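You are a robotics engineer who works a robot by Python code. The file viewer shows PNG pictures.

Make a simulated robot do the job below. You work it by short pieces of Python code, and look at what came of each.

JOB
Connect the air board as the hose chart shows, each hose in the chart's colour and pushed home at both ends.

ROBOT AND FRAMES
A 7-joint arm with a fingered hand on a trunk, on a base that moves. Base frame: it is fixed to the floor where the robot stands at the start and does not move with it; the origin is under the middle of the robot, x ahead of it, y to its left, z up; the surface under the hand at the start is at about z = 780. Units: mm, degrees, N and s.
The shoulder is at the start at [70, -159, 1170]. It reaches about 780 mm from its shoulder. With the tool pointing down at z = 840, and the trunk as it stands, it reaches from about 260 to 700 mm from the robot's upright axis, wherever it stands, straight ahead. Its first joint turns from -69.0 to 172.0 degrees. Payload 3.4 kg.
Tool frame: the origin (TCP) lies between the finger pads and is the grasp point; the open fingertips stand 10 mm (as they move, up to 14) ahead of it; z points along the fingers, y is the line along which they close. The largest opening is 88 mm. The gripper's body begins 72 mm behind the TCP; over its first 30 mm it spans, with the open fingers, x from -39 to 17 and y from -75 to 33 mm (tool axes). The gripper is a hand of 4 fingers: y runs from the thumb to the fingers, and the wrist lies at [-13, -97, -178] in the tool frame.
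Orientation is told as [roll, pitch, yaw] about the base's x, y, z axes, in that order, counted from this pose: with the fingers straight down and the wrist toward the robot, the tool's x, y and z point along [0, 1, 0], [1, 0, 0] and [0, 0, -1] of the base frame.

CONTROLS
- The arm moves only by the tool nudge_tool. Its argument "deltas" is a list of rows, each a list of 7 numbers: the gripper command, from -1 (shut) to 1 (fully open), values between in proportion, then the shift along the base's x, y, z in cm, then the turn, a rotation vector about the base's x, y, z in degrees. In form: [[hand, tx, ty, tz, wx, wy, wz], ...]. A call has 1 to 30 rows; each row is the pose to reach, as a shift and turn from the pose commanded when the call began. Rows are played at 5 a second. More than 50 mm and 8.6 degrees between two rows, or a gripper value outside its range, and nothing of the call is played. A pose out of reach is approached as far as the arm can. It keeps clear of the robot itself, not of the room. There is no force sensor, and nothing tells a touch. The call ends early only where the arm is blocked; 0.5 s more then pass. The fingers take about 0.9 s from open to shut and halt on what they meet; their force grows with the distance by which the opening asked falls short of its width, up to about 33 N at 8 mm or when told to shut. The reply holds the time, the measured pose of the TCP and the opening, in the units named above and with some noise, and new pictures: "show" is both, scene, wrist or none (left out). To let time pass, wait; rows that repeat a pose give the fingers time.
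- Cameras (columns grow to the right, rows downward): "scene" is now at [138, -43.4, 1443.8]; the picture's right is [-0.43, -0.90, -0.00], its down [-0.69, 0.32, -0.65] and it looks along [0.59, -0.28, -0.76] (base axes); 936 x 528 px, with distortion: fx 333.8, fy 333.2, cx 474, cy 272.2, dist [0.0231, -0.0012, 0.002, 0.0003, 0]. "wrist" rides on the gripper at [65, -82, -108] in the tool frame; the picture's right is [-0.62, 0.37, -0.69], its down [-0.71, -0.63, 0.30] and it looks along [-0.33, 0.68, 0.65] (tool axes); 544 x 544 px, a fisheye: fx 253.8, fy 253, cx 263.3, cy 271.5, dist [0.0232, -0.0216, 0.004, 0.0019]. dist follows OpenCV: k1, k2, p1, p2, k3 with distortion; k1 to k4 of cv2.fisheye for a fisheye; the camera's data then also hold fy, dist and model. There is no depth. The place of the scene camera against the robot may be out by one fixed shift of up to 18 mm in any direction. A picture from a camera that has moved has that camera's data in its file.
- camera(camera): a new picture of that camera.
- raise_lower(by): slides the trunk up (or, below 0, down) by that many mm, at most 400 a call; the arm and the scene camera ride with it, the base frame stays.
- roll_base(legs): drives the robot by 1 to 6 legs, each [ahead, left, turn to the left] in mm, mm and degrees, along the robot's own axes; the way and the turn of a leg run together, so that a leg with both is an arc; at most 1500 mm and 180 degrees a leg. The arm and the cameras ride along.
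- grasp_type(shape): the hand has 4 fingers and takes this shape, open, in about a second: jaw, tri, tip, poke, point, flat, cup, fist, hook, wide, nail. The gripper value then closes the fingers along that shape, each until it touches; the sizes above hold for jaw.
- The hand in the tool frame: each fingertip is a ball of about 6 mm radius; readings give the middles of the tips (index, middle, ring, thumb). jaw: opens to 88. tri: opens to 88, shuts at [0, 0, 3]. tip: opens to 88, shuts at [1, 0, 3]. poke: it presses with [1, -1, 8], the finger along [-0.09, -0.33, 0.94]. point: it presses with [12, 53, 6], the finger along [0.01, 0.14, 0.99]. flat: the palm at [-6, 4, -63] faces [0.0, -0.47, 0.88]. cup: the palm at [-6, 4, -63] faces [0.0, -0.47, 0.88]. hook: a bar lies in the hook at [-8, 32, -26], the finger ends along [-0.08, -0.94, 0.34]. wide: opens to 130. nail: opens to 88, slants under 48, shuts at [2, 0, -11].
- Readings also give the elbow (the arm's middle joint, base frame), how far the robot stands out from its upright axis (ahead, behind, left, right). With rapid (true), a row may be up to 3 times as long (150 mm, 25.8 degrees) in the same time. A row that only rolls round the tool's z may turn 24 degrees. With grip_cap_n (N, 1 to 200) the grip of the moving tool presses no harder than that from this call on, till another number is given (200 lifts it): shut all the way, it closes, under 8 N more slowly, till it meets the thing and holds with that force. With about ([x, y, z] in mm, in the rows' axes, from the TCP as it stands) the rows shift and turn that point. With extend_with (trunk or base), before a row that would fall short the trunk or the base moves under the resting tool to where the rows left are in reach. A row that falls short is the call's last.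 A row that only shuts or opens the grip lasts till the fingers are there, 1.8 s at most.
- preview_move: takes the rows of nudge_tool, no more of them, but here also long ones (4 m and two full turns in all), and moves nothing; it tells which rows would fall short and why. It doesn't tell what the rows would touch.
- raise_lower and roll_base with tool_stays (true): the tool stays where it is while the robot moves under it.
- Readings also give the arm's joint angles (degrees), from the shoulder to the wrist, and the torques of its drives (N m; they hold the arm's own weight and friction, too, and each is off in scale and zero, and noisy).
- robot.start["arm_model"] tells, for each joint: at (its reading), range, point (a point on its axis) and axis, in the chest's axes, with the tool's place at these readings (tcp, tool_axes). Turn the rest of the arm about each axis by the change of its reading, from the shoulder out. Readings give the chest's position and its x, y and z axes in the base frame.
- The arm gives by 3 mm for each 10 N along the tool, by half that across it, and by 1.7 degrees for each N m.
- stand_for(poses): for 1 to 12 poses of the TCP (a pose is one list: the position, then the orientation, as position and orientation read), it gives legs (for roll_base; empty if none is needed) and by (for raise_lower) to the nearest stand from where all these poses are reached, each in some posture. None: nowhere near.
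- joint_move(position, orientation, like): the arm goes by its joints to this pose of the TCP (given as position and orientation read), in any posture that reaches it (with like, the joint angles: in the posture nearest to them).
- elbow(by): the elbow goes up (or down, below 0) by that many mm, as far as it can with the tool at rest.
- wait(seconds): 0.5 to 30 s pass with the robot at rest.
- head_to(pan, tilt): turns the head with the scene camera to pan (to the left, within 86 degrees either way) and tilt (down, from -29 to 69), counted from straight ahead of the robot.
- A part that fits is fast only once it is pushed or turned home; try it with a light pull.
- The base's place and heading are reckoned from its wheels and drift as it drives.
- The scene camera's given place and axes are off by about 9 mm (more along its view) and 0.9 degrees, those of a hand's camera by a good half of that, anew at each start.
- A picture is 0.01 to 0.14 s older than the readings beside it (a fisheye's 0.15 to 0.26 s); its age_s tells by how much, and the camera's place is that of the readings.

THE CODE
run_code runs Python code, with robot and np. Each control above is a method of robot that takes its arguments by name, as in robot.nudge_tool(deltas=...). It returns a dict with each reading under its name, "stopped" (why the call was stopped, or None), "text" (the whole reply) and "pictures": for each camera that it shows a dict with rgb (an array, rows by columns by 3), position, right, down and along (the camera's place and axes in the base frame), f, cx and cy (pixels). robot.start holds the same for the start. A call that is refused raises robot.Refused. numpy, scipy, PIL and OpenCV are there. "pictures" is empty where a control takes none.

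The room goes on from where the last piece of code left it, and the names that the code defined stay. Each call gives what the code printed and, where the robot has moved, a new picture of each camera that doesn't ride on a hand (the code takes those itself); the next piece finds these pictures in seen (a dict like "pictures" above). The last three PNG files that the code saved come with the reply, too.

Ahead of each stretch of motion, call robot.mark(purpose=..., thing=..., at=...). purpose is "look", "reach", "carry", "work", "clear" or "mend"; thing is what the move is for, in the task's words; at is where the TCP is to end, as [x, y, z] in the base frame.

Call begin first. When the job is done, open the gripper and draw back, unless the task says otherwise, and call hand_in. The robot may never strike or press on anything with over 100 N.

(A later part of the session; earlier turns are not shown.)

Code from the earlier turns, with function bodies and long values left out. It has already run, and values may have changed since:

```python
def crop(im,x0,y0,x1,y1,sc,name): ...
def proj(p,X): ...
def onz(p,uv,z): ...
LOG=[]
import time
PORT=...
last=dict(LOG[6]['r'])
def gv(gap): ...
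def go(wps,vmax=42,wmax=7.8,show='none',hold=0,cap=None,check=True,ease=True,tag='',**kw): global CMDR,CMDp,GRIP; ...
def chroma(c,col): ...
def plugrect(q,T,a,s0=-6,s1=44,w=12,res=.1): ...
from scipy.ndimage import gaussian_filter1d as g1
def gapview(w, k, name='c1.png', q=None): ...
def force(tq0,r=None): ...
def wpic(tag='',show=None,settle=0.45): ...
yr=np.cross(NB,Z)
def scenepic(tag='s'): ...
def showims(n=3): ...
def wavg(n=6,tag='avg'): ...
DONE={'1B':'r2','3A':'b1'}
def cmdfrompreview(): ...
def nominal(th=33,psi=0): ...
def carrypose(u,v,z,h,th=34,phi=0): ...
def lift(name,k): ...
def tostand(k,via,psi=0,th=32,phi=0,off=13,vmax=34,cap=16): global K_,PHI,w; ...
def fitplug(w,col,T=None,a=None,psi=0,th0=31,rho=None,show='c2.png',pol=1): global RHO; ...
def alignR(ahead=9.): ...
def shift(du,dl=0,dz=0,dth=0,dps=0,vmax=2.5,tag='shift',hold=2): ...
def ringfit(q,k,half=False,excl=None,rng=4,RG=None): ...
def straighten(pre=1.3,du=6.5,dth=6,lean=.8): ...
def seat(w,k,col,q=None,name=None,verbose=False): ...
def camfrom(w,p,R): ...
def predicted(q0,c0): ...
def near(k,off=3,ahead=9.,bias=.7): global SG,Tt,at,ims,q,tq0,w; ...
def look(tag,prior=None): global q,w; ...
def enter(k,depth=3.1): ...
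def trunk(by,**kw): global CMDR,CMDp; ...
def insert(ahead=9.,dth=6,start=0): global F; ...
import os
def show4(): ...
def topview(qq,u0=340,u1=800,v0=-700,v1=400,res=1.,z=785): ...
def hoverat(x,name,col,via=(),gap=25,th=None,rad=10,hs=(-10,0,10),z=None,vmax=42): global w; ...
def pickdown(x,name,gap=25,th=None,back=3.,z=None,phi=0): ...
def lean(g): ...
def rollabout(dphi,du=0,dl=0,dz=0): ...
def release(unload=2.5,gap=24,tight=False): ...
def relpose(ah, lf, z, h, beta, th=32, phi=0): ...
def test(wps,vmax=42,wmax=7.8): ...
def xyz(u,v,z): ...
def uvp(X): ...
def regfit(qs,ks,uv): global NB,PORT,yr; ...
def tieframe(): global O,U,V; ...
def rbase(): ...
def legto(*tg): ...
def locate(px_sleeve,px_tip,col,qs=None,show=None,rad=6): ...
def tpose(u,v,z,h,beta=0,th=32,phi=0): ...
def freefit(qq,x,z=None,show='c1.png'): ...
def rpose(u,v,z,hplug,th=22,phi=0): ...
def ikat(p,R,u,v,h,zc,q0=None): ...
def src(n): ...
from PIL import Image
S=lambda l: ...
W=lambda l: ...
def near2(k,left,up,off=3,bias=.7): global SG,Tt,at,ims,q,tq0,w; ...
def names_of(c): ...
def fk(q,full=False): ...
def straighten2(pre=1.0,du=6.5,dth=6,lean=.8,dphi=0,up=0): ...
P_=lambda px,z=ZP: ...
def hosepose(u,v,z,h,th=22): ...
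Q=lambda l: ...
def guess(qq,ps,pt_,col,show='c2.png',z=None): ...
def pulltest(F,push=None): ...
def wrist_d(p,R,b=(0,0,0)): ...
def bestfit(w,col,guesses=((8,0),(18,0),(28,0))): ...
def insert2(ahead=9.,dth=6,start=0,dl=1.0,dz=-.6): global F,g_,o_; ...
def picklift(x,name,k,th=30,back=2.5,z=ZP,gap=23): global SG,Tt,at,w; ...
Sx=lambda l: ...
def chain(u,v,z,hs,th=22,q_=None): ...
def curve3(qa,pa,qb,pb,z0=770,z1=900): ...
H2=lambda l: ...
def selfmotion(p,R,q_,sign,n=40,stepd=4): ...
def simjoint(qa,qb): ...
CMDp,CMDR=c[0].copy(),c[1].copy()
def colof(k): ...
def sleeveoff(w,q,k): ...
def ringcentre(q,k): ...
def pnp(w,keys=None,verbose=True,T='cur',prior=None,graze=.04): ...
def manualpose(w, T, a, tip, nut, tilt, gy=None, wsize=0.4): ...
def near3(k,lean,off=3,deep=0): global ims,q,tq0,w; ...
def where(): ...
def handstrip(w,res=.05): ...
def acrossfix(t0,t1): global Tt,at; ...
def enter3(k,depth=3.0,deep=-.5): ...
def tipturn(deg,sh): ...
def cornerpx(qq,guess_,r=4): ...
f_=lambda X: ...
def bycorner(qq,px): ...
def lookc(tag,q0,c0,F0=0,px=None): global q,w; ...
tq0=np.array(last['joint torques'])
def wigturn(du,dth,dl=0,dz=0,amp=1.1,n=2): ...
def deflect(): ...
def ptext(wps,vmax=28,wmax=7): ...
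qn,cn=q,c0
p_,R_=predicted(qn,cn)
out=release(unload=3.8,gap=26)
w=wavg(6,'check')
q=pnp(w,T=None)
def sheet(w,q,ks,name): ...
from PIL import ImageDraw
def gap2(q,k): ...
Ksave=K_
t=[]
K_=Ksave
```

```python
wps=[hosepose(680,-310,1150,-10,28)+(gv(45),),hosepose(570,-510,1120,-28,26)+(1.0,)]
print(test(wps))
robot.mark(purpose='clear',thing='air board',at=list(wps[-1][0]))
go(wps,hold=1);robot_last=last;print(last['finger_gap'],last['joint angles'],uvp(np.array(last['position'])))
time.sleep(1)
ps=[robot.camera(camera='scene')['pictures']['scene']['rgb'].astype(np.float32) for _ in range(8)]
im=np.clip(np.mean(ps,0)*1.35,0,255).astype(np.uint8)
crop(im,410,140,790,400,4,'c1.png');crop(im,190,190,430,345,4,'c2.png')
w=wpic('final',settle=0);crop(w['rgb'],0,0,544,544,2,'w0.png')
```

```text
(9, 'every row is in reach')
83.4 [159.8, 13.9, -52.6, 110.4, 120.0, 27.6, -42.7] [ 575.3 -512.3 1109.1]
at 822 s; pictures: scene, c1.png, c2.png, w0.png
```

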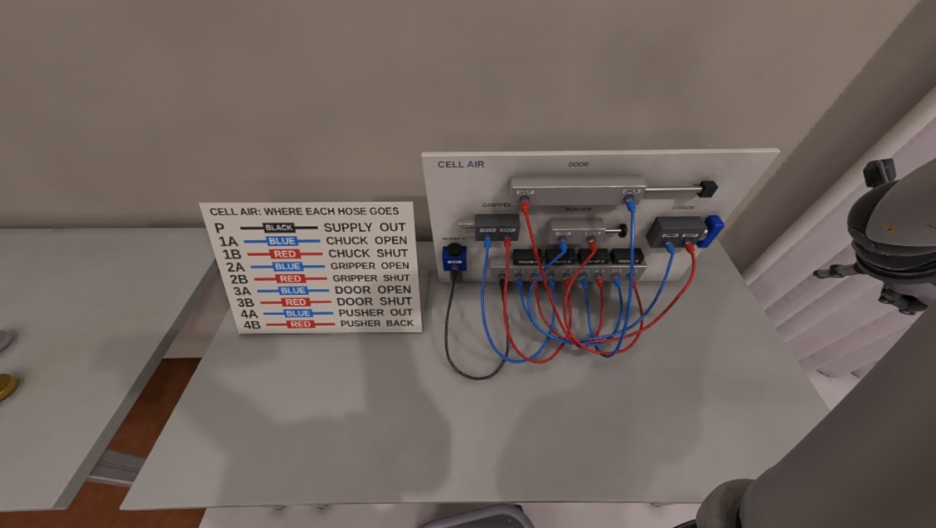

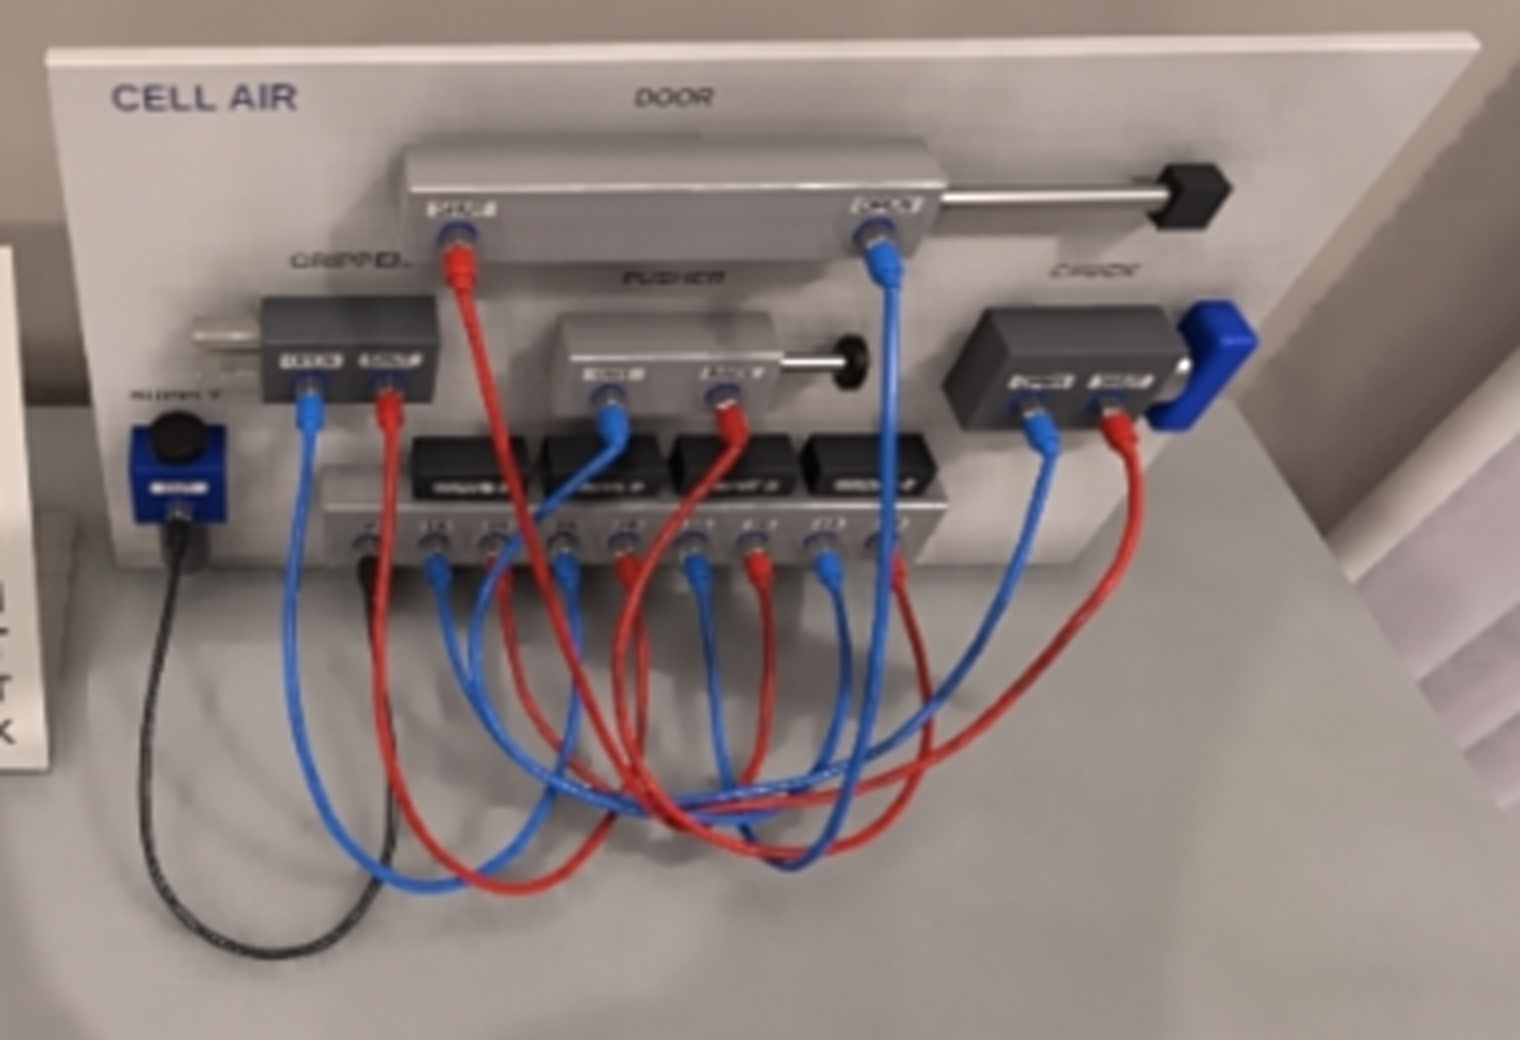

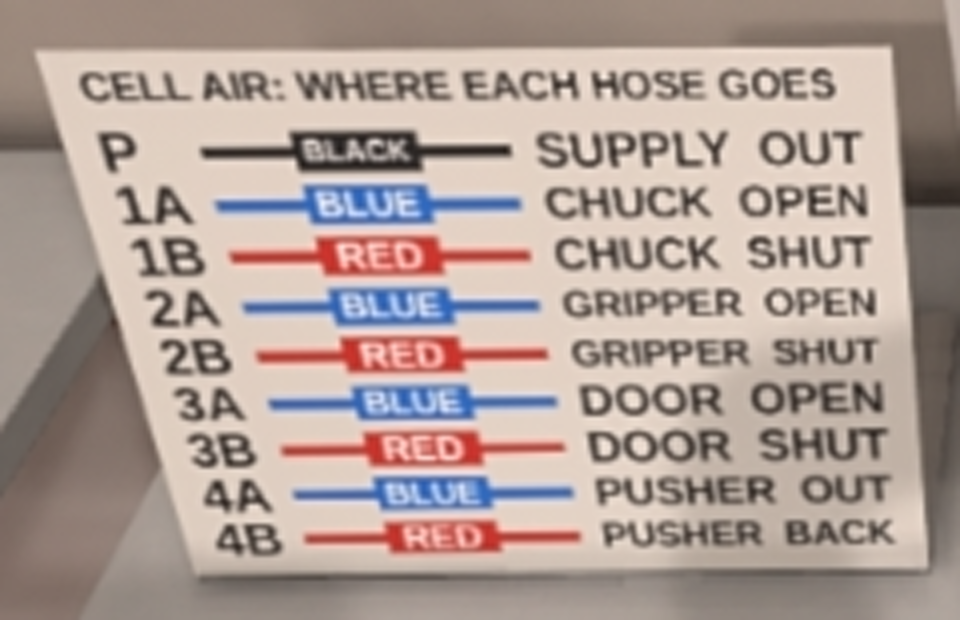

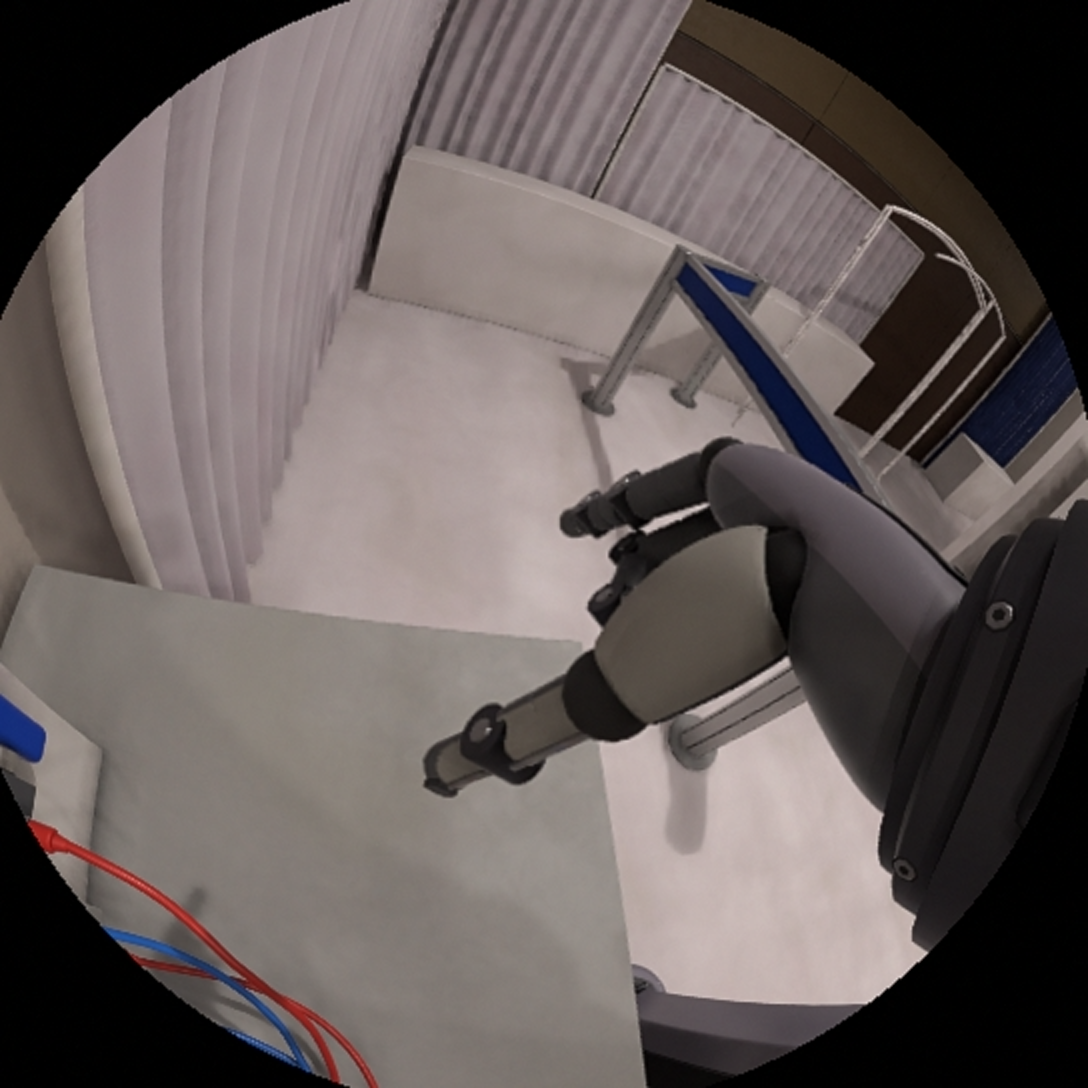

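```python
s0=robot.start['pictures']['scene']['rgb'];qs=scenepic()
Image.fromarray(np.vstack([s0,qs['rgb']])).save('c1.png')
for f in ('c2.png','w0.png'):
    if os.path.exists(f): os.remove(f)
print(uvp(onz(qs,[(239,333),(422,332)],782)).round(0))
```

```text
[[676. 559. 782.]
 [678. 134. 782.]]
at 822 s; pictures: c1.png
```

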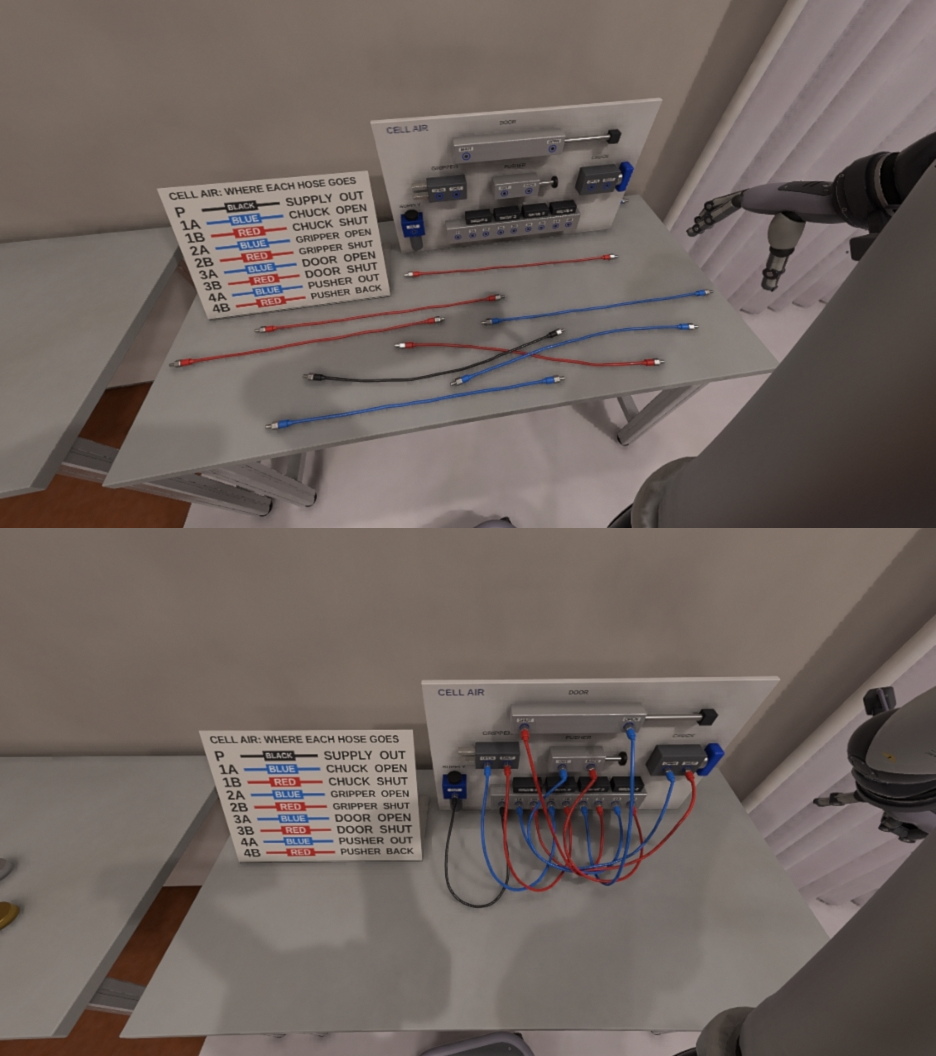

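Request:
hand_in()

```text
Handed in.
```

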